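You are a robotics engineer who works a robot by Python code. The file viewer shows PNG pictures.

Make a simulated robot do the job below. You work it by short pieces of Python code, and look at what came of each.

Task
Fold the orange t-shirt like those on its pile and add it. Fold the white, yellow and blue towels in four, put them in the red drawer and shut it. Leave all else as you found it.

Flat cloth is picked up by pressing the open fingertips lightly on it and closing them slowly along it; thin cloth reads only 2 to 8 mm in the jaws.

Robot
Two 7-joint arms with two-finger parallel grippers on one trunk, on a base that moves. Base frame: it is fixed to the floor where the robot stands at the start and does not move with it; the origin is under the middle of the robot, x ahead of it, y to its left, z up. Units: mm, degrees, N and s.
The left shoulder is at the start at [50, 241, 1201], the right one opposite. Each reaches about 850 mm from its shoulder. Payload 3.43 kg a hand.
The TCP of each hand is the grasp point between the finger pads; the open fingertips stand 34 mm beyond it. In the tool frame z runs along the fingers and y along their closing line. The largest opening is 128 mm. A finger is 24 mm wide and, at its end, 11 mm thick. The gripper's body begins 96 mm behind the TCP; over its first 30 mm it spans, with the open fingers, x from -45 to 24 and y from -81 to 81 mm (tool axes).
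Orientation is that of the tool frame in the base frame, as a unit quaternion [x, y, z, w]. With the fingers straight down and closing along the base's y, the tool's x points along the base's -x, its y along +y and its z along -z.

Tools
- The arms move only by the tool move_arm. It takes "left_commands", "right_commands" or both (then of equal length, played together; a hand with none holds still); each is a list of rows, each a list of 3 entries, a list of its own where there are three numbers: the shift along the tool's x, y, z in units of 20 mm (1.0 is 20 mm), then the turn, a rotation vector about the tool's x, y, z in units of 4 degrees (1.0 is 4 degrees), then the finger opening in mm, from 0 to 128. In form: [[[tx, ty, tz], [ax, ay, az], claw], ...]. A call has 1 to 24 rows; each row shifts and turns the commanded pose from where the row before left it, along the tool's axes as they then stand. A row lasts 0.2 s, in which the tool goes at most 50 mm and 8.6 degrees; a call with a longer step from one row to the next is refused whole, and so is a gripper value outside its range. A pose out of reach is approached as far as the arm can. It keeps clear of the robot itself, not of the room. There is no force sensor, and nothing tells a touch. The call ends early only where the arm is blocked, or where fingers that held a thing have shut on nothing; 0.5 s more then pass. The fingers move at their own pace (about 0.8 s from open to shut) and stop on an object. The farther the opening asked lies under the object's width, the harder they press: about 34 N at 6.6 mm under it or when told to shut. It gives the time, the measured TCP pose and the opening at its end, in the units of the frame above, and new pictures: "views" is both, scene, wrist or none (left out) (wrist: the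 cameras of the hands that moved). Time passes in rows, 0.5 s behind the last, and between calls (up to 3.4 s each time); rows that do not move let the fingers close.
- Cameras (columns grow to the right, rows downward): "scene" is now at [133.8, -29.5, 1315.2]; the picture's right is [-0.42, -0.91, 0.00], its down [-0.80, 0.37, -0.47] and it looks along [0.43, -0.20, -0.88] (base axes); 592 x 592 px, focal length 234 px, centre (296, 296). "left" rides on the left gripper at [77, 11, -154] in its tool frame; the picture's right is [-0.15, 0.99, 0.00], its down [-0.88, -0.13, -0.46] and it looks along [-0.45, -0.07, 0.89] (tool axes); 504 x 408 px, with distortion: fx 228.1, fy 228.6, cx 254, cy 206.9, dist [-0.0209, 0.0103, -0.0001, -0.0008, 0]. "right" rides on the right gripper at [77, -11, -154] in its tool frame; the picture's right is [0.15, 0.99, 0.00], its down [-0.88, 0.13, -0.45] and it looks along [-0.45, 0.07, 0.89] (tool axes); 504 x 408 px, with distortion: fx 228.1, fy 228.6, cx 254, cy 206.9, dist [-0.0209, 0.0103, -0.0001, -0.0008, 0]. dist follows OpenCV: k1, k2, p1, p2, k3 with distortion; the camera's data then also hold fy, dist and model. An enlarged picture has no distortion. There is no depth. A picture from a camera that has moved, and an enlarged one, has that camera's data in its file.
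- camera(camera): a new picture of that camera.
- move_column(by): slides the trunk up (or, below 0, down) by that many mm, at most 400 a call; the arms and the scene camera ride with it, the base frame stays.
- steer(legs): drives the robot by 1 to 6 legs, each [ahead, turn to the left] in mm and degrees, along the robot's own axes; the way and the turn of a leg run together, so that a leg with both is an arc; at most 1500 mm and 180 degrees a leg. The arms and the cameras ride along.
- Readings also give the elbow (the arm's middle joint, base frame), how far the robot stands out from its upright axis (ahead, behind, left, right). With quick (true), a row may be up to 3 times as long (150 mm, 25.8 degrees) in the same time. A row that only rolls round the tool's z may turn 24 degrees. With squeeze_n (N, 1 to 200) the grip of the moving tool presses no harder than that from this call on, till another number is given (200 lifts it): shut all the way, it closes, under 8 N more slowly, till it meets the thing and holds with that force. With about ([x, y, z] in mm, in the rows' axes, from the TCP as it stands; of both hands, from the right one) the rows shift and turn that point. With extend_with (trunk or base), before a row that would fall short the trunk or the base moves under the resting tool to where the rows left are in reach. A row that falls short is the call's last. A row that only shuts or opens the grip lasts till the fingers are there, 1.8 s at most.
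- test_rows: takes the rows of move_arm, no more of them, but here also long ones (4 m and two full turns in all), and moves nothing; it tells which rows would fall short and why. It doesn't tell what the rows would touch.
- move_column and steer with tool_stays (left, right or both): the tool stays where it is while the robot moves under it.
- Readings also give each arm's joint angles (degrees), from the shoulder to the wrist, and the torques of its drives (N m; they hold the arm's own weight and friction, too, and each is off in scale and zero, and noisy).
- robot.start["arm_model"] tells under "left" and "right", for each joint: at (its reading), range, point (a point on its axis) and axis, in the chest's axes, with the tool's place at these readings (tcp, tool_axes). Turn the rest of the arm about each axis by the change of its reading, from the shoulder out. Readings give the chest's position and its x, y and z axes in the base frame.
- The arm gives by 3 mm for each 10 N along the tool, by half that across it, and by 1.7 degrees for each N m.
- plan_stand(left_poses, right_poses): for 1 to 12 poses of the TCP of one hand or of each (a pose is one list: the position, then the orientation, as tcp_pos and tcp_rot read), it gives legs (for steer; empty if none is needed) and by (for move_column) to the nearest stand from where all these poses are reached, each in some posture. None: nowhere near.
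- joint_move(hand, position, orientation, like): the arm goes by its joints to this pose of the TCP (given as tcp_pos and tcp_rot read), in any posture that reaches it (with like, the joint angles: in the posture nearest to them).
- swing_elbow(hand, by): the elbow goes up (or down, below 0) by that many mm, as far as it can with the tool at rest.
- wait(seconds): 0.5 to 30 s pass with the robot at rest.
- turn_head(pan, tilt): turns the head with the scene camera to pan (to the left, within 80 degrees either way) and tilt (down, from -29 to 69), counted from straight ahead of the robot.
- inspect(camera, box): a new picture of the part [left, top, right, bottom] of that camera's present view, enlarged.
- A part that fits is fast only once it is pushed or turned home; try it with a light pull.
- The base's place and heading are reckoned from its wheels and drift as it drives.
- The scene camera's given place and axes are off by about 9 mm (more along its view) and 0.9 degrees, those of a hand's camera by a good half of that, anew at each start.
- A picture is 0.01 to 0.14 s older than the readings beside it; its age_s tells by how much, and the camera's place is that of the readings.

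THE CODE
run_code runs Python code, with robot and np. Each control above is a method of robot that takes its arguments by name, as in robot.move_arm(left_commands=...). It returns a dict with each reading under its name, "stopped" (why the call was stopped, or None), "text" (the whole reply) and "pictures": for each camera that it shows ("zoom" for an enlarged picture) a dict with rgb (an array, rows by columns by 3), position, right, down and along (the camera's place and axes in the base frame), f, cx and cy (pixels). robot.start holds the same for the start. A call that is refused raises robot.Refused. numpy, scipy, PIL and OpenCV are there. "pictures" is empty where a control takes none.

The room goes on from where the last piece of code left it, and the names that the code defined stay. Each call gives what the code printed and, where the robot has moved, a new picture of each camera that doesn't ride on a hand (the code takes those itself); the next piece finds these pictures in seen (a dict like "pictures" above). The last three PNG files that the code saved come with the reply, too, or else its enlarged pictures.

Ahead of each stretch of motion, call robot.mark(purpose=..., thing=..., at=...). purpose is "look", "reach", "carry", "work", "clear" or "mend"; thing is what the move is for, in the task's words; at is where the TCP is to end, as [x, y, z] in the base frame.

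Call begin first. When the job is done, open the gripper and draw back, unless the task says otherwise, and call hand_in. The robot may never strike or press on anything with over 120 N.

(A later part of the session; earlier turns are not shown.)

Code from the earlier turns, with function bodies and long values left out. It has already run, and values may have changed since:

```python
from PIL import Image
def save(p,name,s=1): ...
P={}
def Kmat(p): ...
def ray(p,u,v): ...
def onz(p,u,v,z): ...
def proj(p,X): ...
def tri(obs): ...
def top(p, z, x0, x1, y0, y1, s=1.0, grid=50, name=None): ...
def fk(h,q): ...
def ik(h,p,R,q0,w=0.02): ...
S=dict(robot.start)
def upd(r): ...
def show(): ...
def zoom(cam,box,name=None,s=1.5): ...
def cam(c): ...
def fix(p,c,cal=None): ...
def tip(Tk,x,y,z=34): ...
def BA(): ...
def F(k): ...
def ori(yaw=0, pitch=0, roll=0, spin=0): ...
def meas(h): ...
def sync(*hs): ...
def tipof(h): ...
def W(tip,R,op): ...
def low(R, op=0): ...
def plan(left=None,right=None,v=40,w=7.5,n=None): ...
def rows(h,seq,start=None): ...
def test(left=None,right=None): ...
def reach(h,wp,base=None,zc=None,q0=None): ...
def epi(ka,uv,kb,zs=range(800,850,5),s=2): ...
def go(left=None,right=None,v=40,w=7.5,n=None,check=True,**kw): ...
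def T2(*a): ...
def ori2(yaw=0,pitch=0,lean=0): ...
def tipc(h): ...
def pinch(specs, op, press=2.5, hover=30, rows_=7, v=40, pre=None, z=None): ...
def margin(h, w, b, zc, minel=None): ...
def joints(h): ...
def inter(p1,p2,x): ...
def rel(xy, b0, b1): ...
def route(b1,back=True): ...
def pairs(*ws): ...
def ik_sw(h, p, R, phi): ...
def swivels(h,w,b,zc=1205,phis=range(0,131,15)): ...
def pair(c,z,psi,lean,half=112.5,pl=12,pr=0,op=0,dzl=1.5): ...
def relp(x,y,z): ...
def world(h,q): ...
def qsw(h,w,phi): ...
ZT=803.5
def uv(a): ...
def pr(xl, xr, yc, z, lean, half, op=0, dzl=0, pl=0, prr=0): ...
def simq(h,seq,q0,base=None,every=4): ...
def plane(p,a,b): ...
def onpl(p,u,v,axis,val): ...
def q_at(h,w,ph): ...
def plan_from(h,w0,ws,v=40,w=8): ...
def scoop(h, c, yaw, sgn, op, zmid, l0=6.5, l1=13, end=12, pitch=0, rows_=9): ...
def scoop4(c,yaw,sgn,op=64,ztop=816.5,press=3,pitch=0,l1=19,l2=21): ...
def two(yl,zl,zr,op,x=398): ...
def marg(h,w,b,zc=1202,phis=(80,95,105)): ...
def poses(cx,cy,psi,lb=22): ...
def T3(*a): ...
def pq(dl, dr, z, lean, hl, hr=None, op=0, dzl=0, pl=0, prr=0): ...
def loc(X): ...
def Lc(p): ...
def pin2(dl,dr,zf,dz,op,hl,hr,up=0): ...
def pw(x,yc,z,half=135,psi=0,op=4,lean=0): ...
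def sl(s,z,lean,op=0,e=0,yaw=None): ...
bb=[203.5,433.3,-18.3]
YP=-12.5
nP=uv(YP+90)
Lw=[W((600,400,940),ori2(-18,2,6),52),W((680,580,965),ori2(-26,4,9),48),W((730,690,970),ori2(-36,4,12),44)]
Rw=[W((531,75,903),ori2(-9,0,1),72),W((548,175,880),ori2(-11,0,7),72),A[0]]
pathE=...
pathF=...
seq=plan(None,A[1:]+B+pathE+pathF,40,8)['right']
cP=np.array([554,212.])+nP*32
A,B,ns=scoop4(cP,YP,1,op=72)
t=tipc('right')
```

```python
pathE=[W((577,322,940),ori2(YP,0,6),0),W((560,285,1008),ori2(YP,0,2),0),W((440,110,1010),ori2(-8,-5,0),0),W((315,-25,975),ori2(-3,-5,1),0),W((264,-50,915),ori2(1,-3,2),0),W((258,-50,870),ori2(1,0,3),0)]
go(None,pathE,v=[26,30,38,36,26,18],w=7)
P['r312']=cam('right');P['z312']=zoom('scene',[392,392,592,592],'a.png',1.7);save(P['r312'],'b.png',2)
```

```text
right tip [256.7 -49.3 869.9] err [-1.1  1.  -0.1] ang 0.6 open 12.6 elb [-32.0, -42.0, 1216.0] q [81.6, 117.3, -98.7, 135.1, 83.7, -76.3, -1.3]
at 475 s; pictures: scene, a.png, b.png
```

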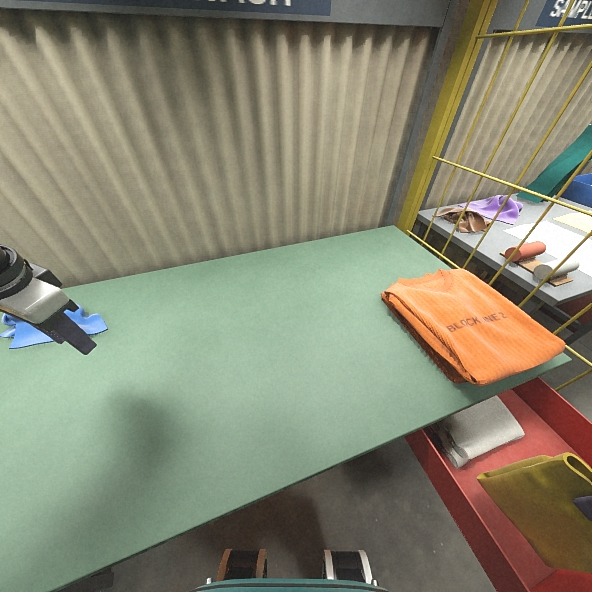

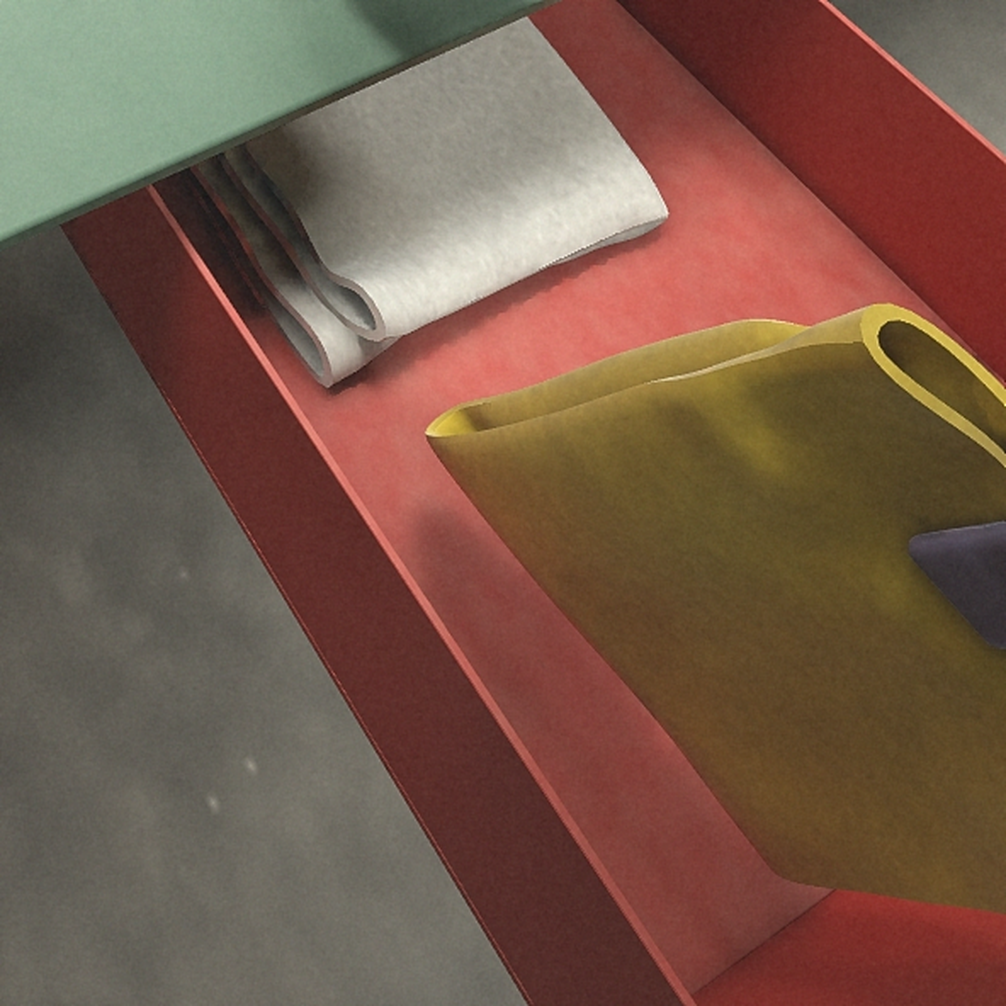

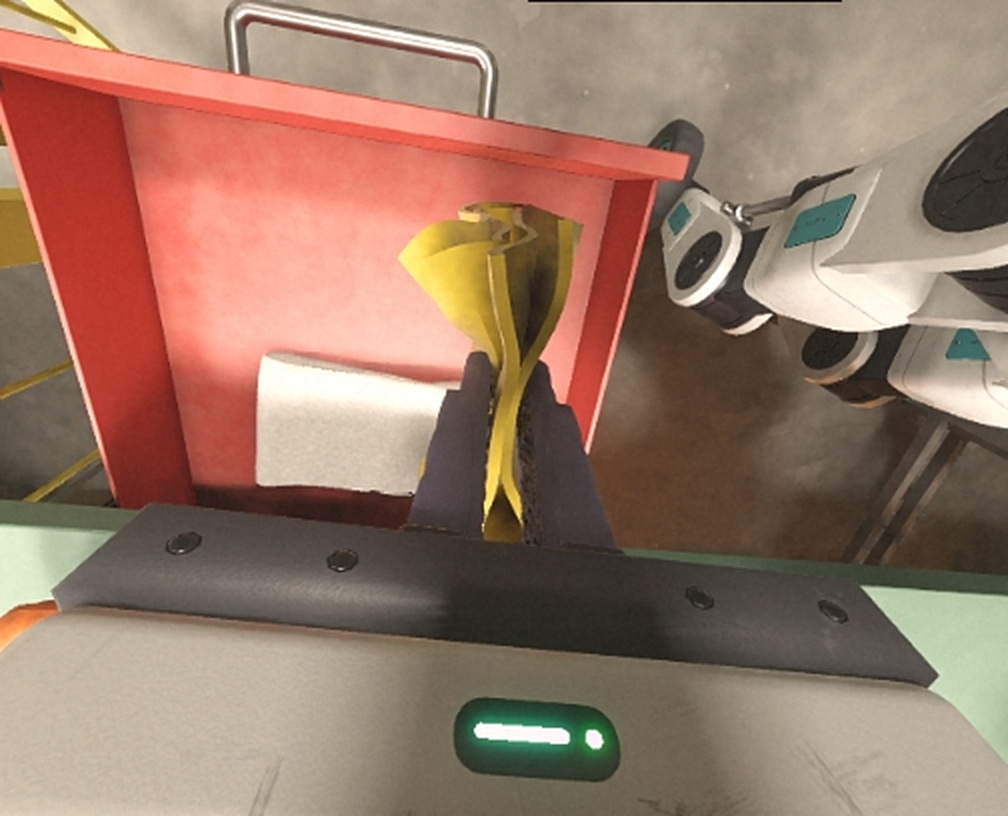

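```python
print('floor front',onz(F('r312'),120/2,98/2,636).round(),onz(F('r312'),614/2,181/2,636).round(),'scene',onz(F('z312'),693/1.7,991/1.7,636).round())
print('white near',onz(F('r312'),265/2,352/2,650).round(),onz(F('r312'),455/2,381/2,650).round(),'far',onz(F('r312'),258/2,486/2,650).round())
print('nose near',T3(('z312',778,876,1.7),('r312',582,228,2)))
for z in(680,690,700): print(z,onz(F('z312'),427/1.7,434/1.7,z).round(),onz(F('z312'),778/1.7,876/1.7,z).round())
print('rim',onz(F('r312'),655/2,180/2,736).round(),onz(F('r312'),592/2,450/2,736).round(),onz(F('r312'),2/2,85/2,736).round(),onz(F('r312'),117/2,505/2,736).round())
print('back wall foot',onz(F('r312'),197/2,486/2,636).round())
```

```text
floor front [ 168. -347.  636.] [161.  37. 636.] scene [160. -18. 636.]
white near [ 351. -250.  650.] [355. -74. 650.] far [ 506. -268.  650.]
nose near (array([198.,  -5., 747.]), [3.0, 3.0])
680 [323. -35. 680.] [183. -49. 680.]
690 [324. -28. 690.] [186. -43. 690.]
700 [325. -22. 700.] [188. -36. 700.]
rim [160.  38. 736.] [363.  47. 736.] [ 176. -342.  736.] [ 473. -345.  736.]
back wall foot [ 526. -340.  636.]
at 475 s; pictures: none, as the robot has not moved
```

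```python
pathF=[W((258,-56,828),ori2(1,0,5),0),W((258,-95,794),ori2(1,0,9),0),W((258,-150,745),ori2(1,0,14),0),W((258,-192,697),ori2(1,0,14),0),W((258,-216,657),ori2(1,0,10),0)]
go(None,pathF,v=[20,22,24,22,14],w=6)
P['r313']=cam('right');P['z313']=zoom('scene',[432,392,592,552],'a.png',1.7);save(P['r313'],'b.png',2)
```

```text
right tip [ 257.1 -215.8  659.4] err [-0.7  0.3  2.4] ang 0.3 open 12.6 elb [139.0, -116.9, 1159.0] q [65.9, 79.5, -124.1, 65.5, 127.6, -44.6, -53.4]
at 480 s; pictures: scene, a.png, b.png
```

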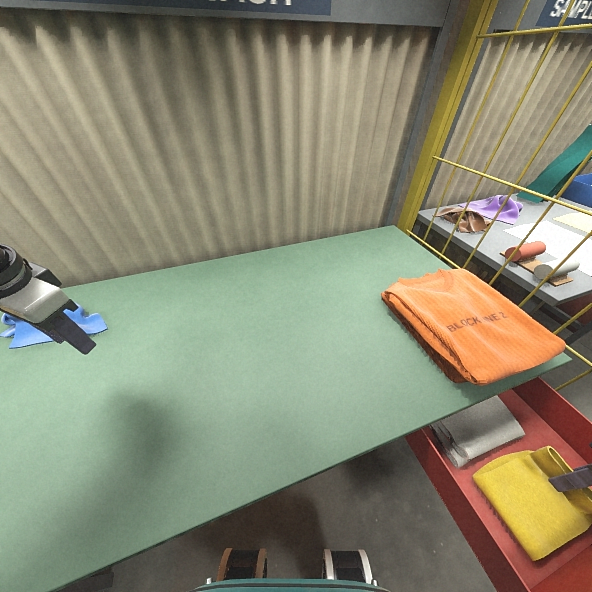

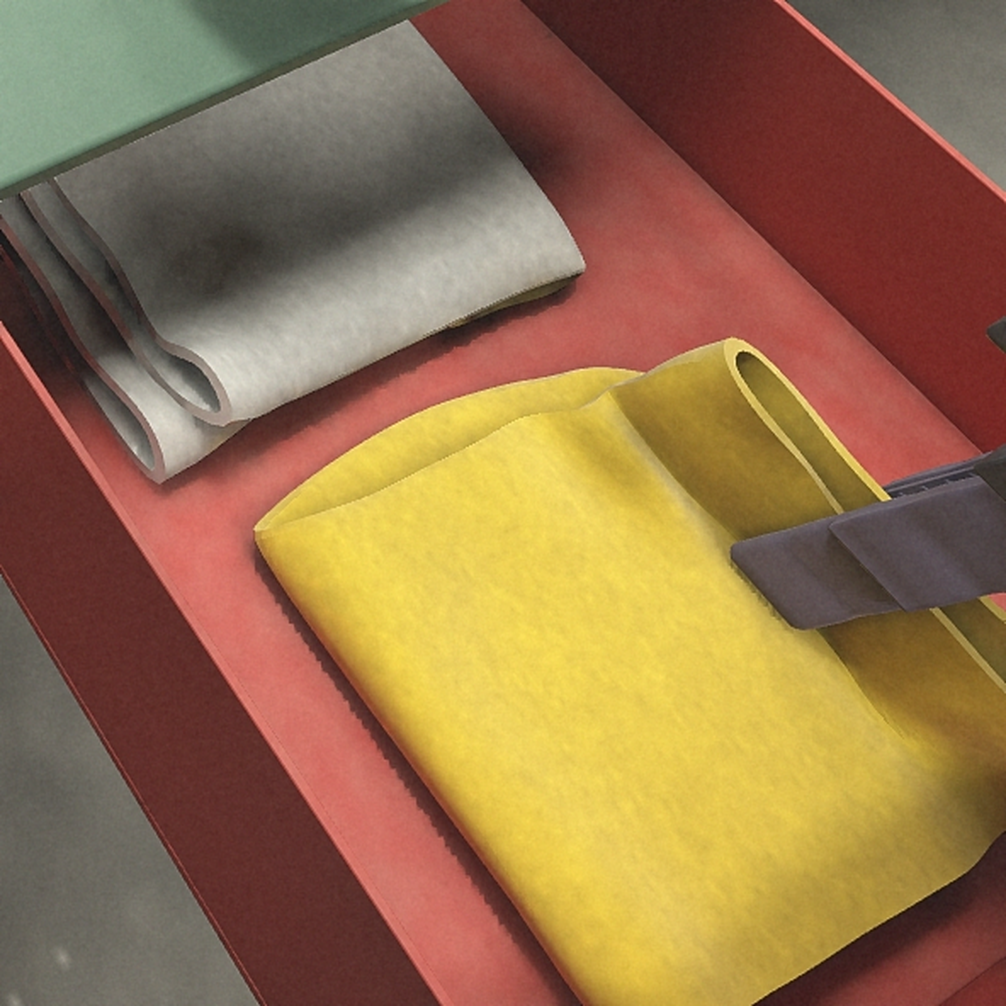

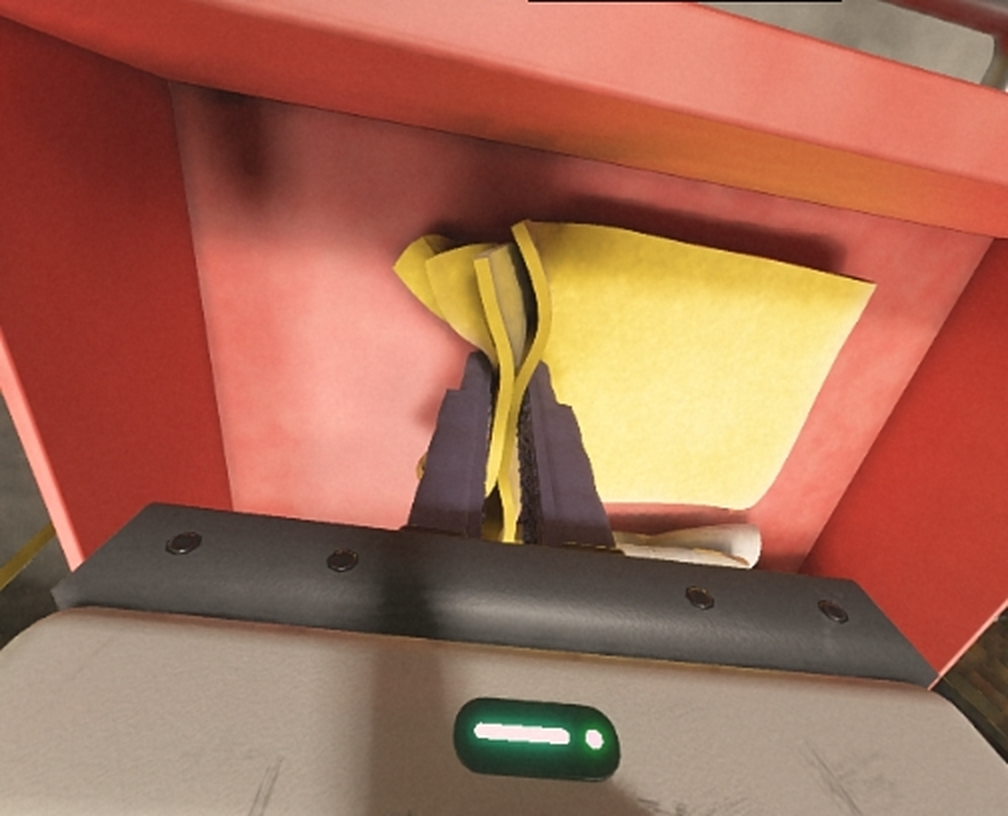

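```python
robot.mark(purpose='clear',thing='folded yellow towel',at=[262,-235,800])
go(None,[W((258,-246,657),ori2(1,0,8),76),W((259,-246,700),ori2(1,0,8),80),W((268,-225,770),ori2(1,0,6),70)],v=[12,18,30],n=[5,1,1],w=6)
P['r314']=cam('right');P['z314']=zoom('scene',[432,410,592,570],'a.png',1.7);save(P['r314'],'b.png',2)
top(F('r314'),650,150,400,-360,60,2.4,50,'c.png');
```

```text
right tip [ 267.5 -224.8  771.1] err [-0.6  0.5  1.1] ang 0.4 open 69.8 elb [64.0, -101.0, 1202.0] q [76.4, 96.0, -110.0, 84.4, 100.9, -59.9, -35.6]
at 483 s; pictures: scene, a.png, b.png, c.png
```

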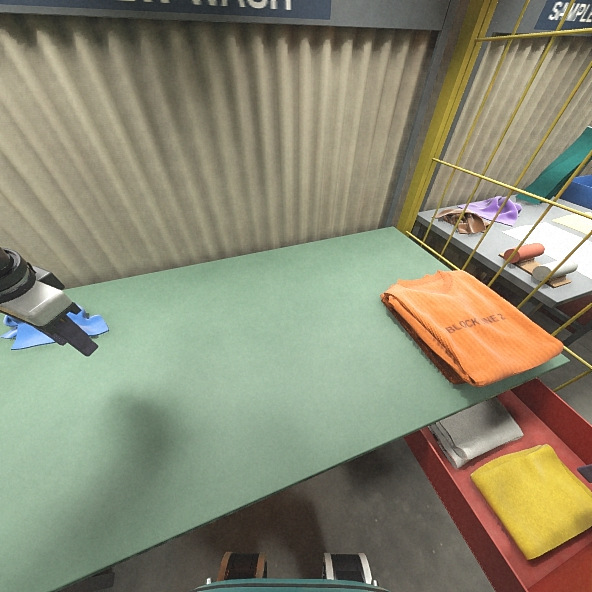

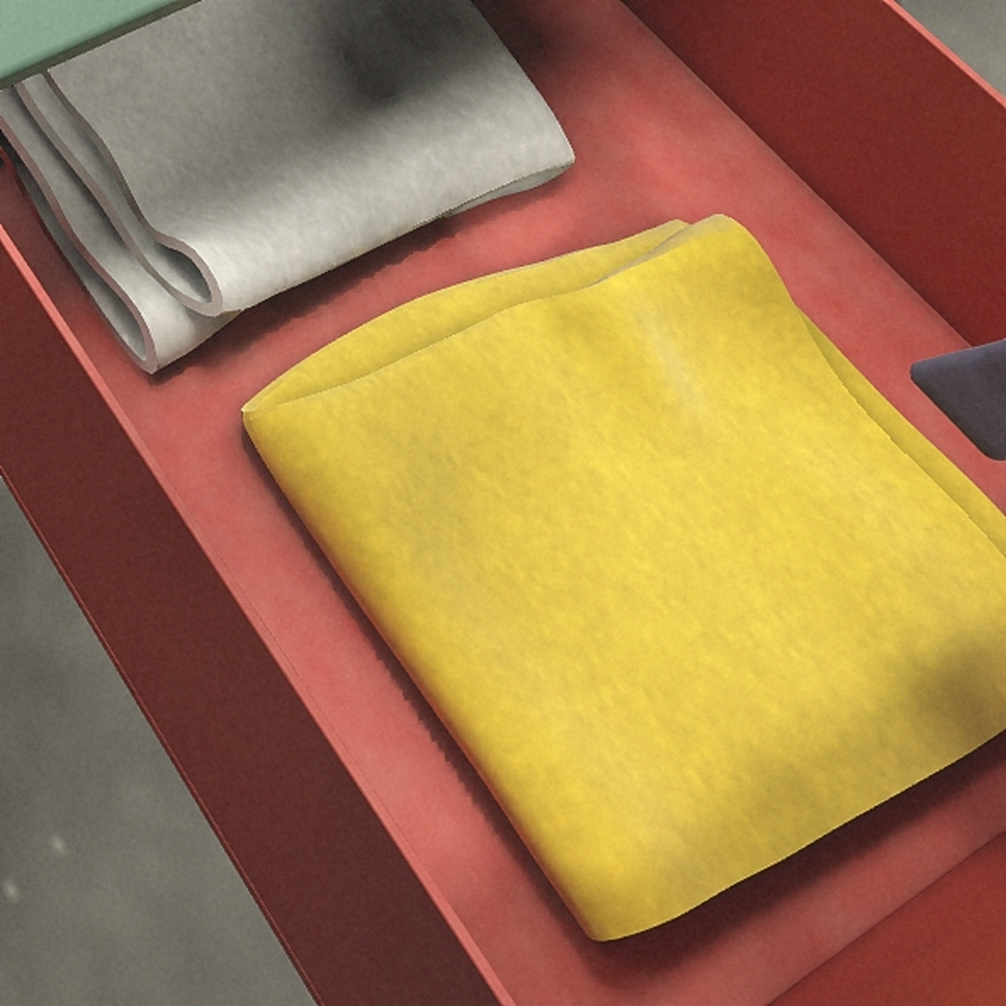

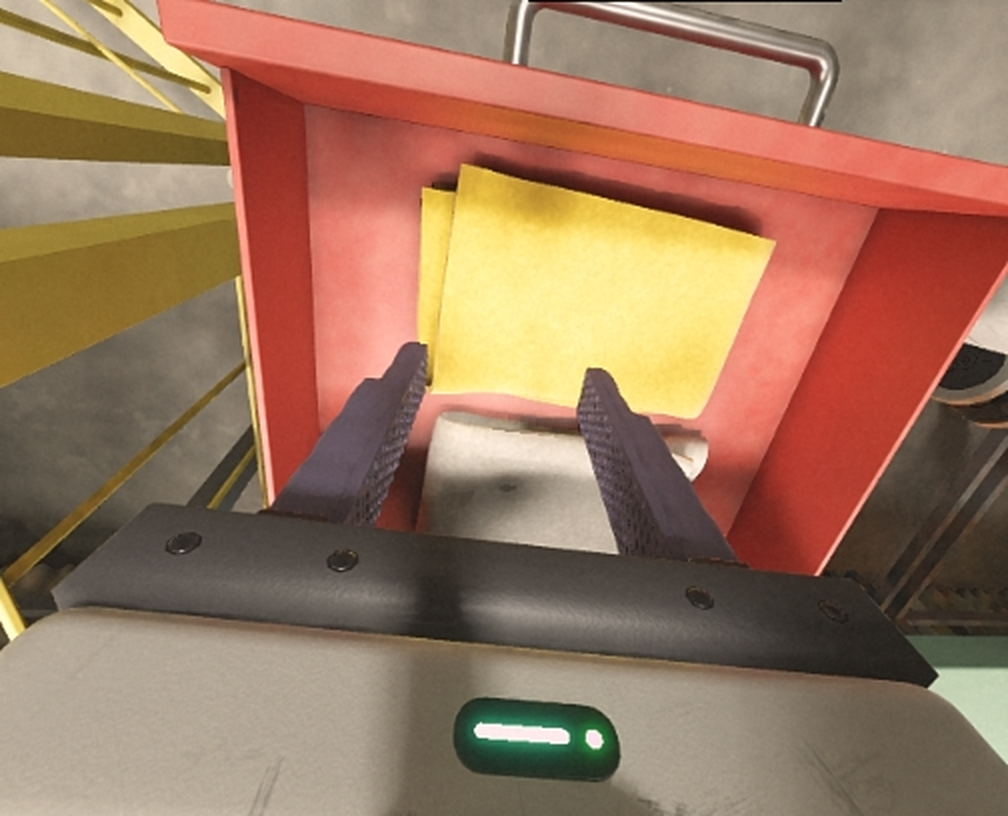

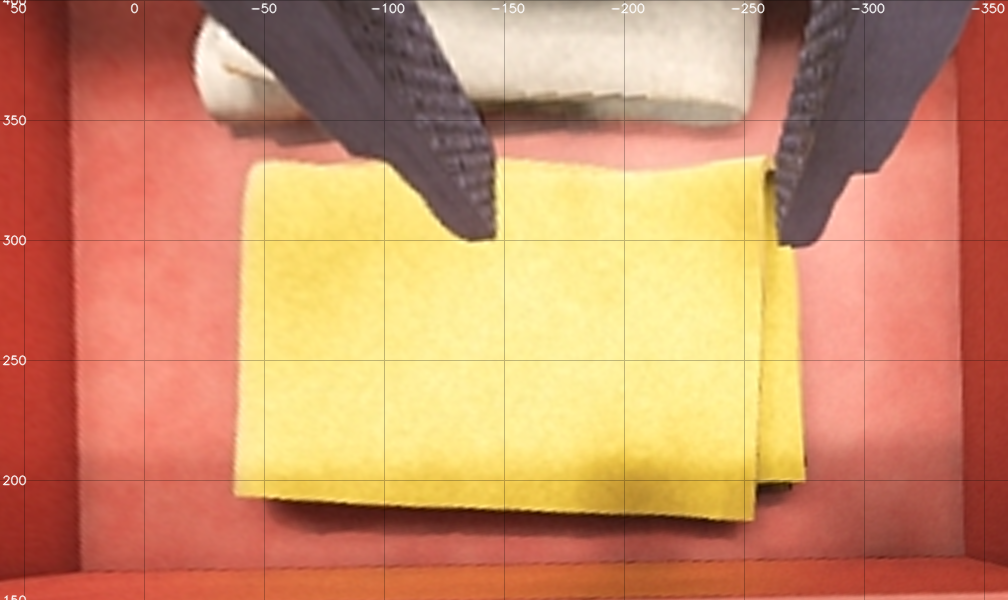

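```python
zoom('right',[190,70,290,210],'a.png',2)
P['l315']=cam('left');save(P['l315'],'b.png',2)
P['z315']=zoom('scene',[0,270,120,390],'c.png',1.7)
```

```text
at 483 s; pictures: a.png, b.png, c.png
```

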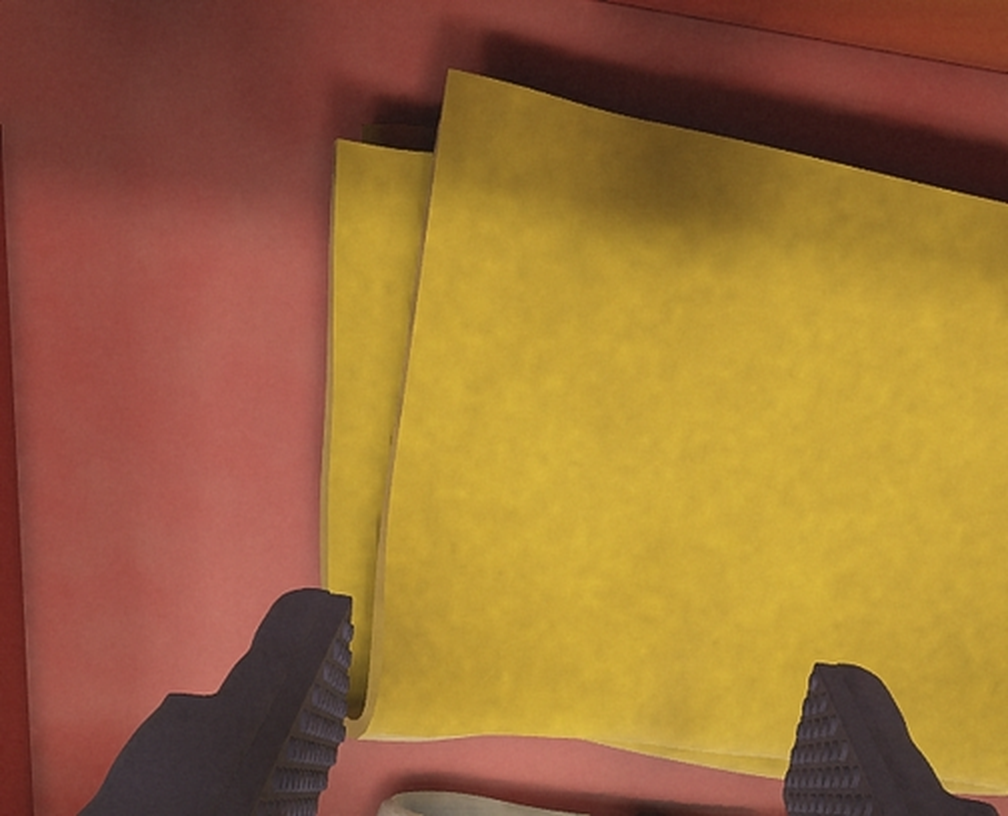

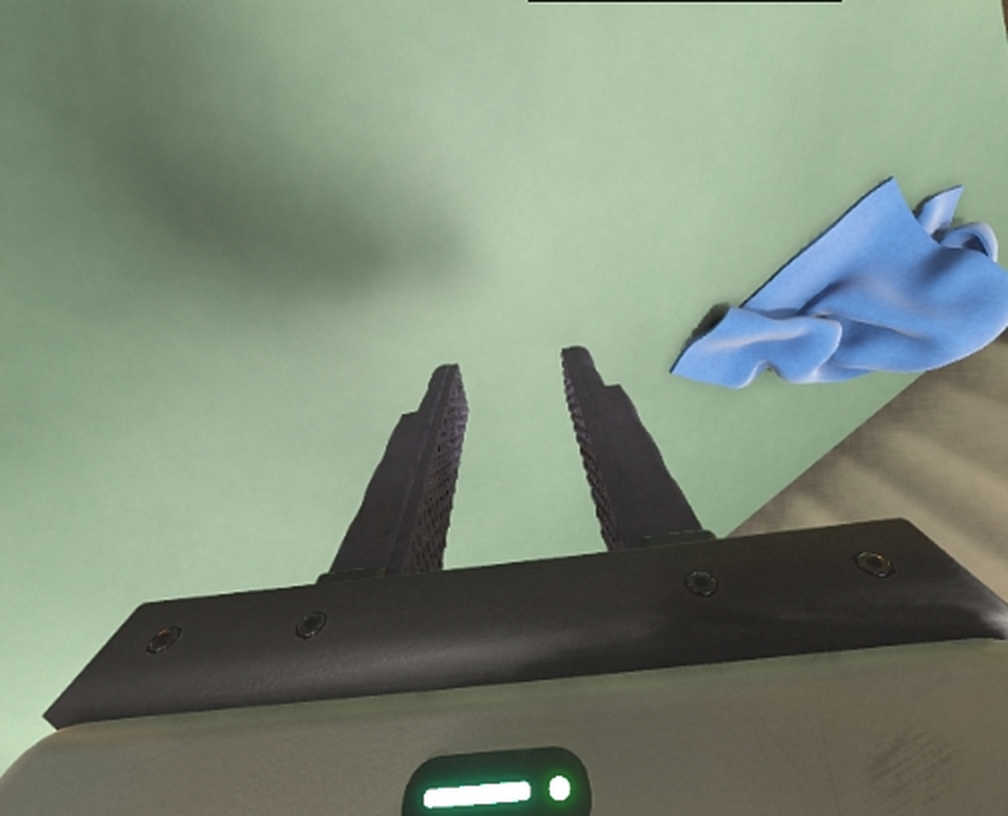

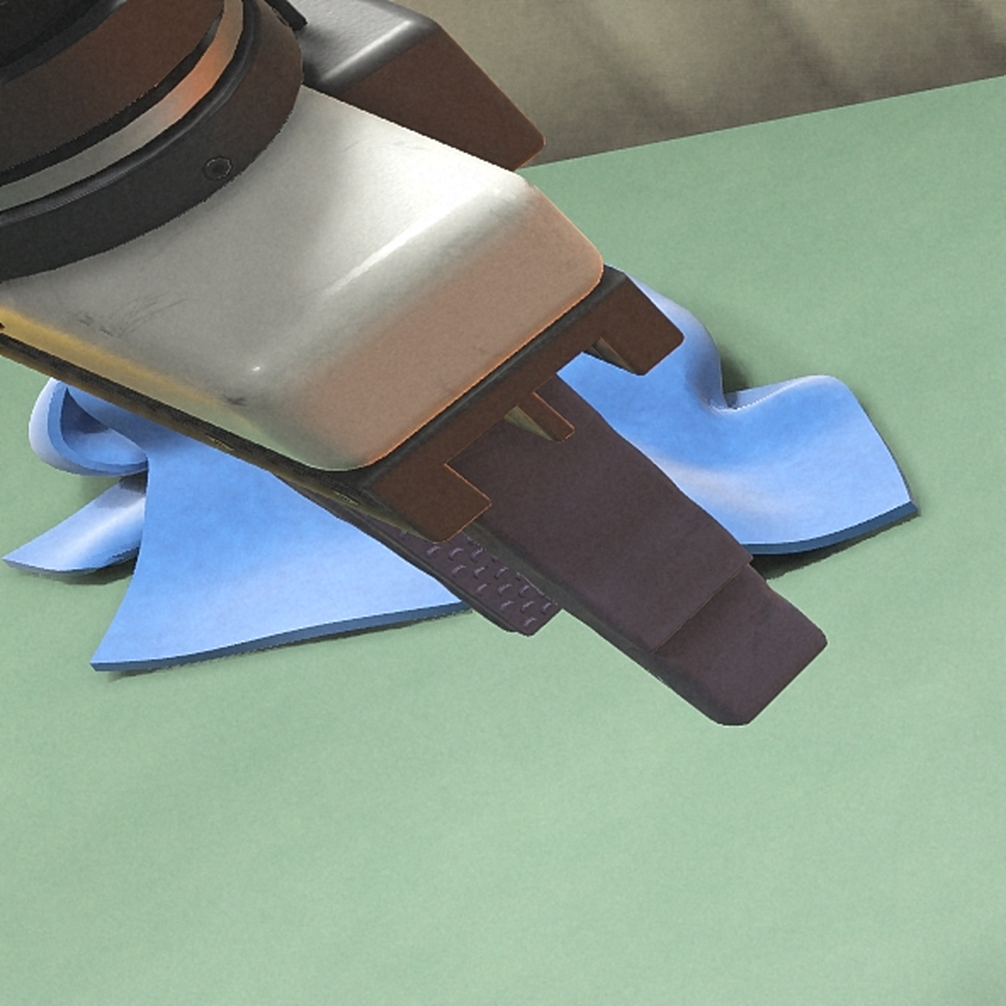

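```python
print('Pa',T3(('z315',915,508,1.7),('l315',670,372,2)),onz(F('l315'),670/2,372/2,803.5).round())
print('Pb',T3(('z315',92,665,1.7),('l315',892,177,2)))
print('Pc',T3(('z315',3,560,1.7),('l315',963,186,2)))
print('long edge hump',T3(('z315',838,378,1.7),('l315',742,389,2)),'dip',T3(('z315',722,407,1.7),('l315',768,366,2)))
P['lz315']=zoom('left',[325,75,504,220],'a.png',2)
top(F('l315'),806,880,1130,720,1050,3,25,'b.png');
for k in('s300','s302'): pass
im=Image.fromarray(P['s302']['rgb']).crop((0,280,120,360)).resize((1080,720),Image.LANCZOS);im.save('c.png')
```

```text
Pa (array([923., 761., 805.]), [0.3, 0.3]) [925. 761. 804.]
Pb (array([924., 987., 815.]), [0.3, 0.3])
Pc (array([ 984., 1038.,  814.]), [0.0, 0.0])
long edge hump (array([999., 801., 806.]), [1.0, 1.0]) dip (array([986., 830., 816.]), [2.2, 2.2])
at 483 s; pictures: a.png, b.png, c.png
```

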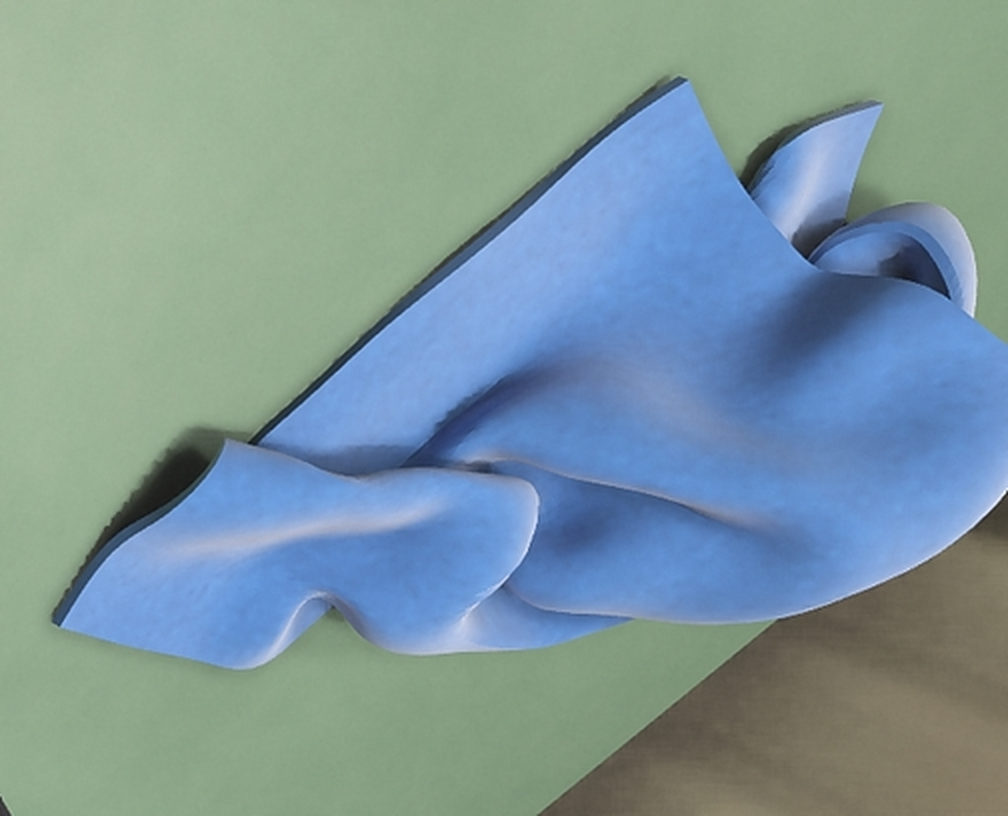

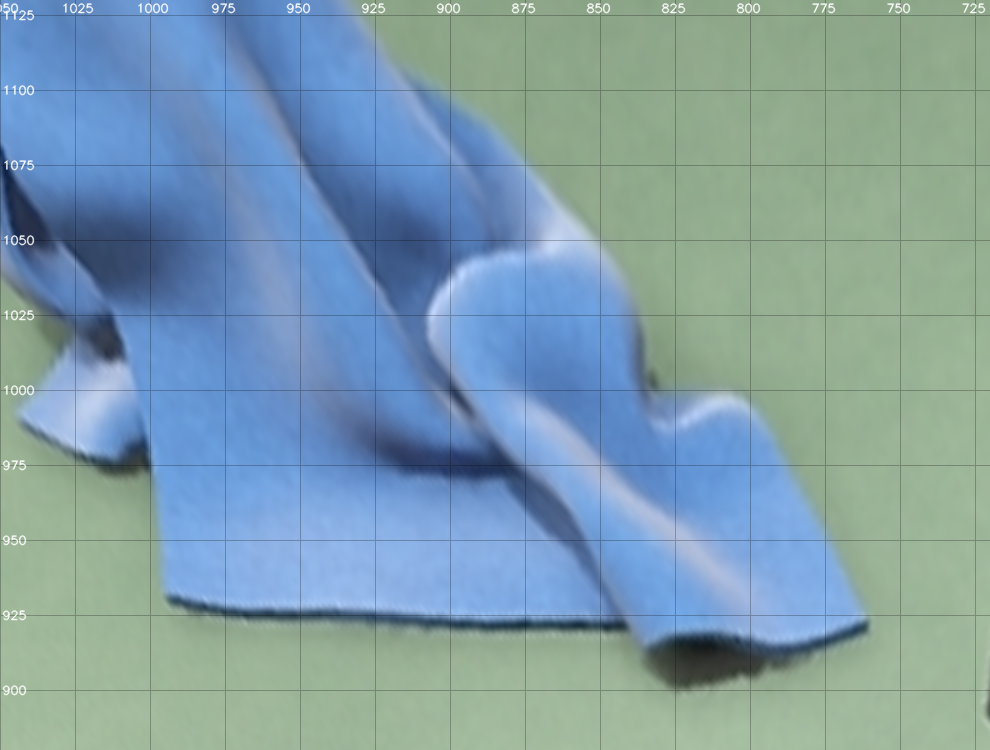

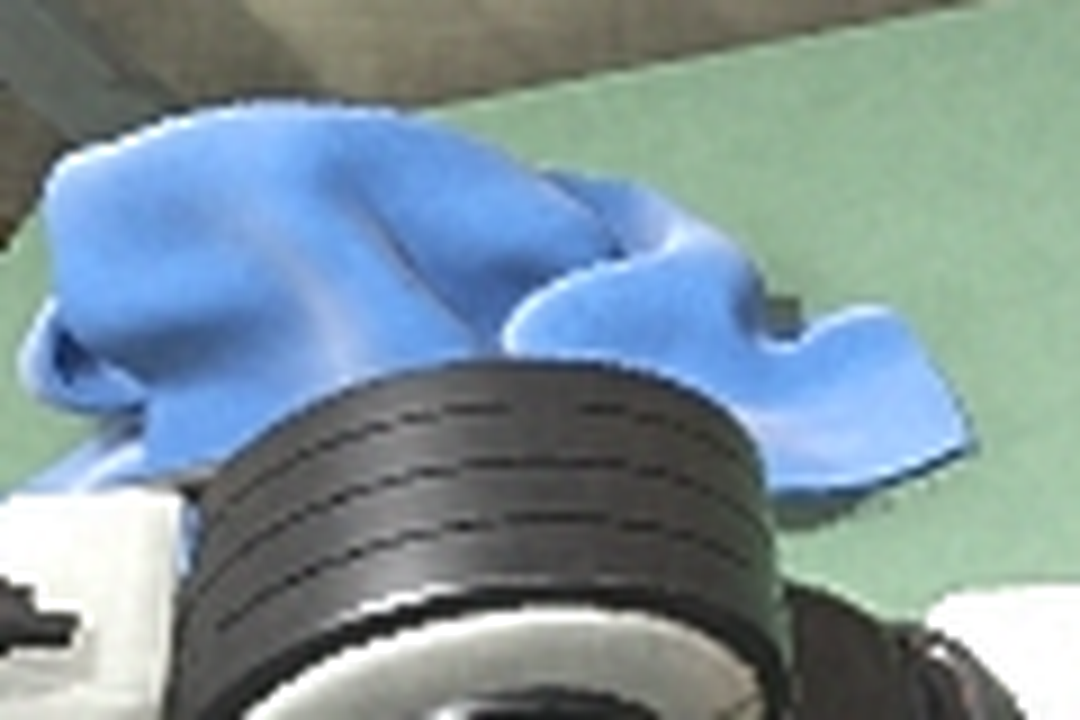

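```python
RB=ori2(24,14,0);Pa=np.array([924,761.])
c=Pa+26*uv(24)+27*uv(114)
A,B,vs,ns=pinch({'left':(c,RB,uv(114)*15,ZT)},35,hover=24)
Lw=[W((770,712,955),ori2(-24,6,9),42),W((830,745,925),ori2(-4,10,5),39),W((890,775,885),ori2(14,13,2),36),W((*(c-6*uv(24)),850),RB,35)]
Rw=[W((285,-160,845),ori2(0,-2,3),60),W((345,-40,905),ori2(2,-4,0),48),W((440,80,935),ori2(8,-2,0),38),W((525,175,945),ori2(15,0,0),35)]
seq=plan(Lw+A['left']+B['left'],None,40,8)['left'];simq('left',seq,S['left_joint angles'],every=3)
print(robot.test_rows(left_commands=rows('left',seq))['text'])
robot.mark(purpose='reach',thing='blue towel, corner',at=[float(a) for a in A['left'][-1][0]])
go(Lw,Rw,v=40,w=8)
P['l316']=cam('left');save(P['l316'],'a.png',2);top(F('l316'),804,880,1020,730,890,5,25,'b.png');
```

```text
2 [790. 723. 945.] e0 [ 102.   74. -104.  100.   82.  -84.   27.] m30 j6 [ 516.  892. 1223.]
5 [850. 755. 912.] e0 [  95.   70. -102.   84.   83.  -76.   36.] m39 j6 [ 536.  876. 1213.]
8 [911. 784. 868.] e0 [  88.   60. -102.   62.   85.  -67.   42.] m45 j3 [ 570.  840. 1195.]
11 [937. 796. 811.] e0 [  79.   52. -101.   45.   90.  -61.   38.] m42 j4 [ 592.  803. 1164.]
14 [931. 808. 804.] e0 [  78.   53. -100.   45.   90.  -60.   37.] m43 j4 [ 588.  809. 1160.]
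15 [931. 809. 804.] e0 [  78.   53. -100.   45.   90.  -60.   37.] m43 j4 [ 587.  810. 1160.]
every row is in reach
left tip [932.3 793.8 849.5] err [ 1.   0.  -0.5] ang 0.3 open 34.6 elb [585.0, 818.0, 1186.0] q [85.2, 55.4, -102.8, 51.7, 89.0, -64.3, 40.8]
right tip [524.1 176.2 944.7] err [-0.8  1.2 -0.3] ang 0.1 open 34.9 elb [350.0, -68.0, 1211.0] q [91.0, 41.1, -89.5, 117.8, 91.3, -90.8, 43.4]
at 486 s; pictures: scene, a.png, b.png
```

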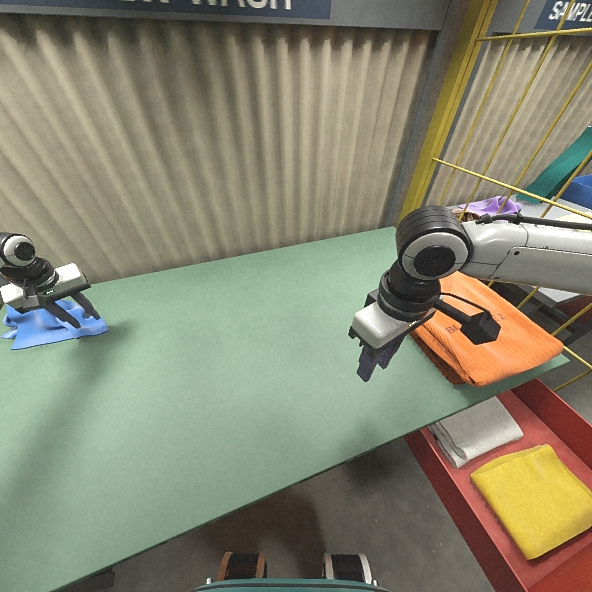

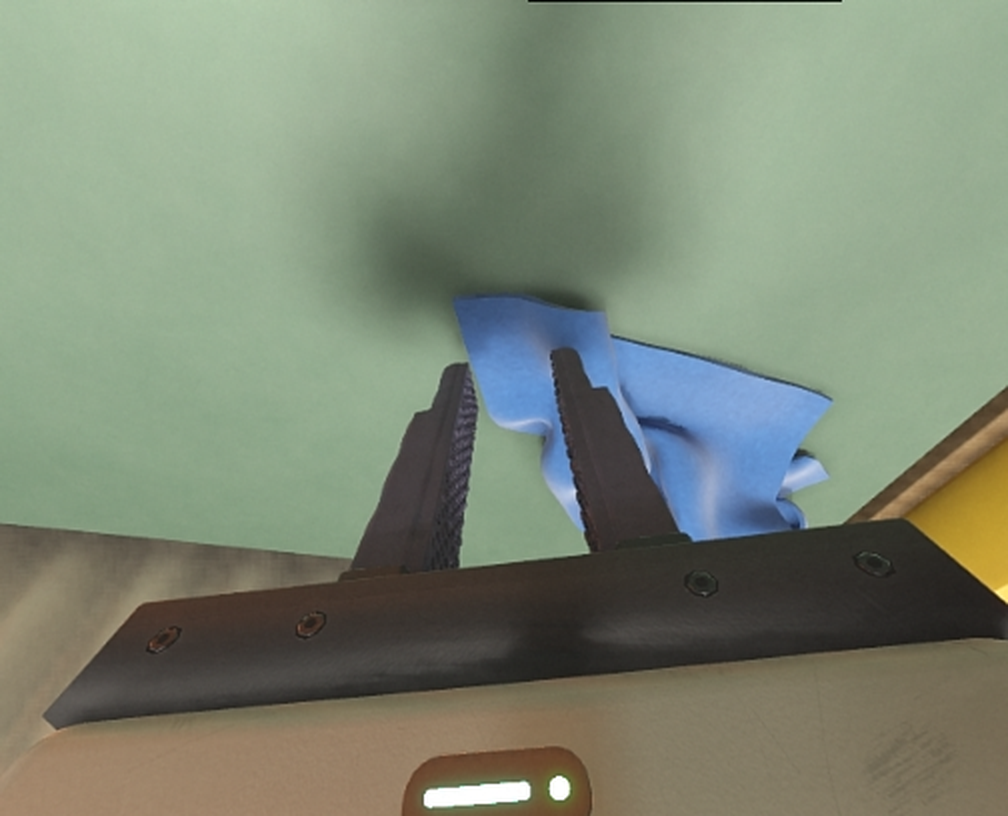

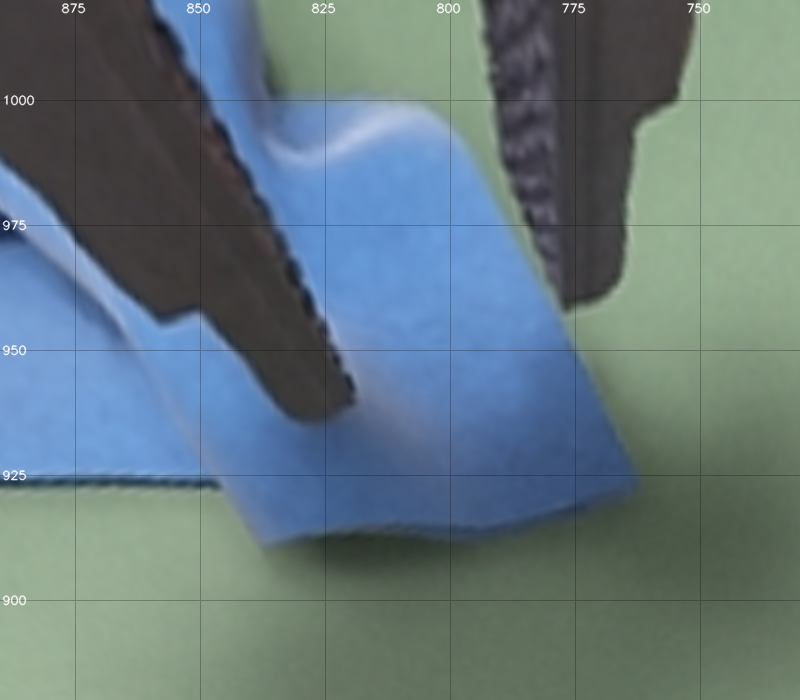

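```python
P['z316']=zoom('scene',[45,300,115,370],'a.png',1.7)
P['lz316']=zoom('left',[220,130,330,220],'b.png',2)
```

```text
at 486 s; pictures: a.png, b.png
```

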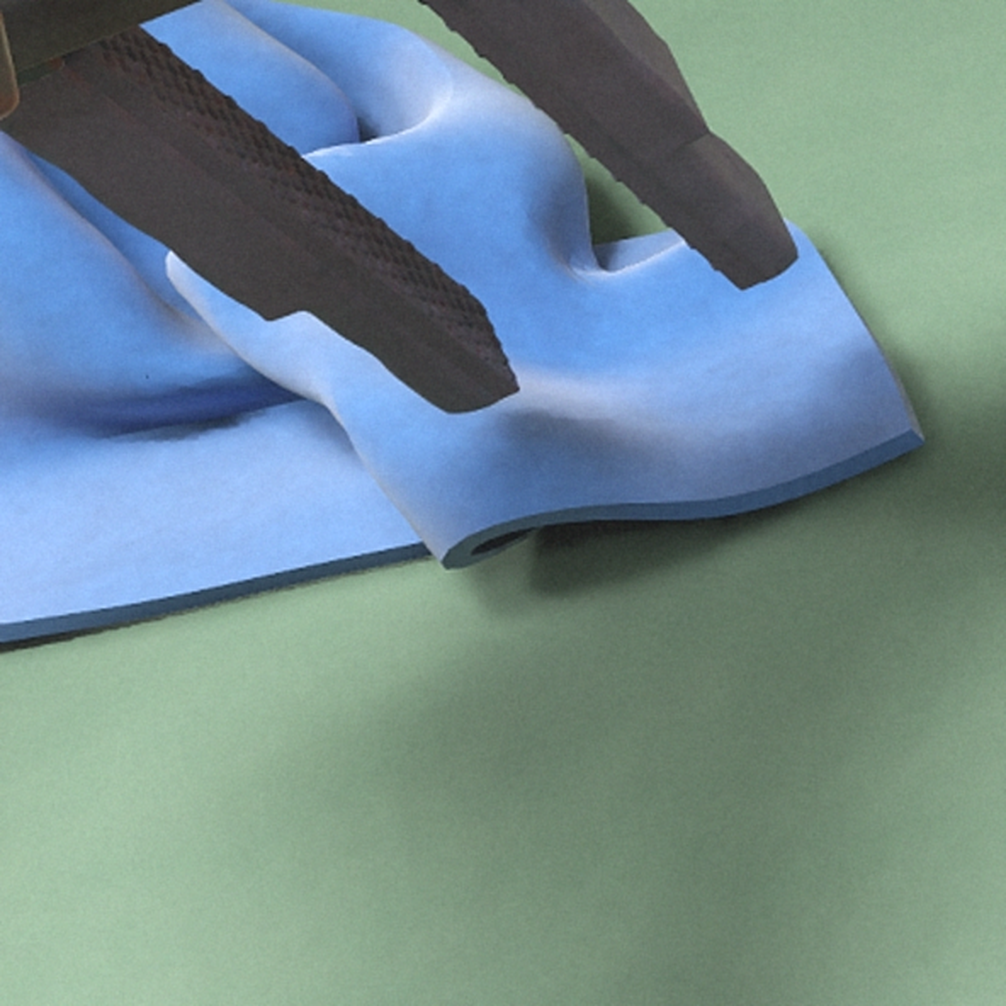

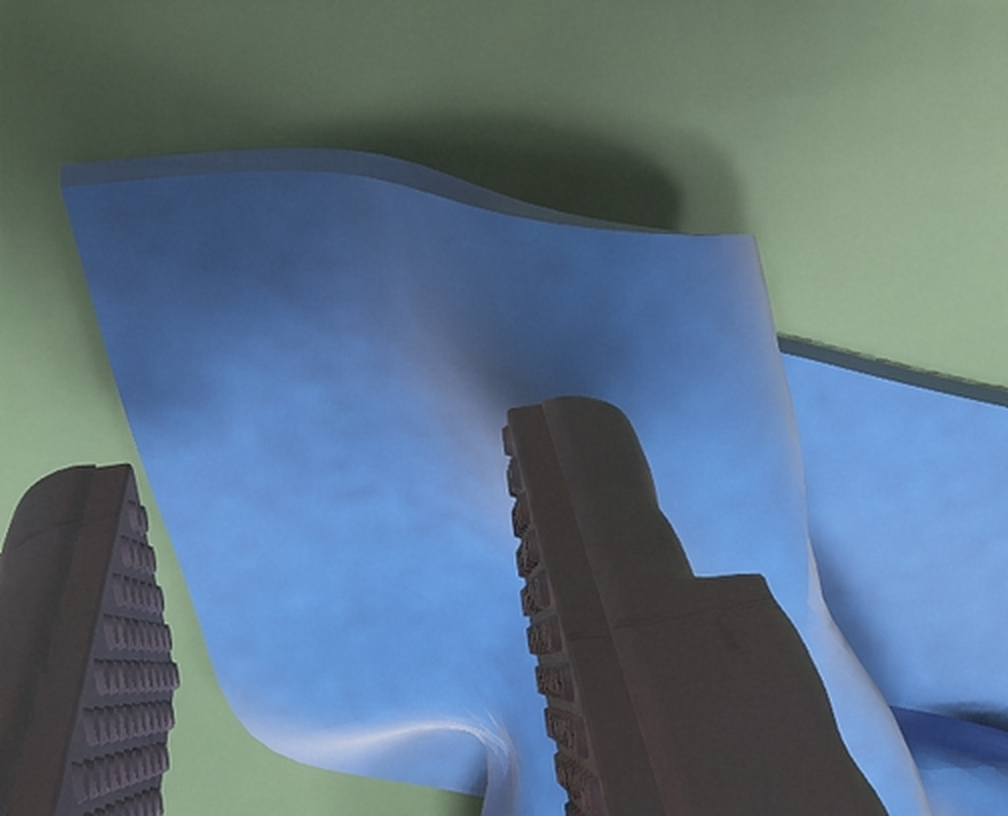

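```python
print('crease',T3(('z316',444,560,1.7),('lz316',752,236,2)),'corner',T3(('z316',912,431,1.7),('lz316',63,187,2)))
def leanpinch(pinxy,yaw,sgn,pitch,op,zin,zout,press=2.5,lmax=18):
    inb=np.array([*uv(yaw+90*sgn),0]);pin=np.array([*pinxy,0.])
    def at(o,dz=0,cmd=None):
        l=min(lmax,np.degrees(np.arcsin(min(.9,(zin-zout)/(o+11)))));r=o/2+5.5;p=pin-inb*r*np.cos(np.radians(l))
        p[2]=zin-press-r*np.sin(np.radians(l))+dz+12*abs(np.sin(np.radians(pitch)))+5.5*np.sin(np.radians(l))
        return W(p,ori2(yaw,pitch,sgn*l),o if cmd is None else cmd)
    return [at(op,20),at(op,6),at(op)],[at(op-1,0,op-5),at(18,0,13),at(6,0,0),at(5,0,0)]
Pa=np.array([923,762.]);yw=26
A,B=leanpinch(Pa+26*uv(yw)+51*uv(yw+90),yw,1,14,35,812,803.5)
go(A,v=[20,14,5],w=6);go(B,n=[1,4,3,2])
t=tipc('left')
if S['left_opening']>1.5: go([W(t+[-10,-8,42],ori2(22,14,10),0)],v=18)
P['l317']=cam('left');save(P['l317'],'a.png',2);P['z317']=zoom('scene',[20,280,120,380],'b.png',1.7)
```

```text
crease (array([905., 832., 818.]), [0.6, 0.6]) corner (array([923., 763., 807.]), [0.6, 0.6])
left tip [935.2 799.3 810.8] err [1.1 0.6 1.7] ang 0.4 open 34.2 elb [612.0, 761.0, 1160.0] q [80.1, 43.3, -105.0, 36.6, 85.5, -66.8, 41.6]
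left tip [928.3 812.2 811.2] err [ 1.  -0.1 -0.4] ang 0.3 open 0.0 elb [620.0, 735.0, 1153.0] q [79.3, 38.2, -107.0, 30.1, 82.7, -70.9, 40.1]
at 490 s; pictures: scene, a.png, b.png
```

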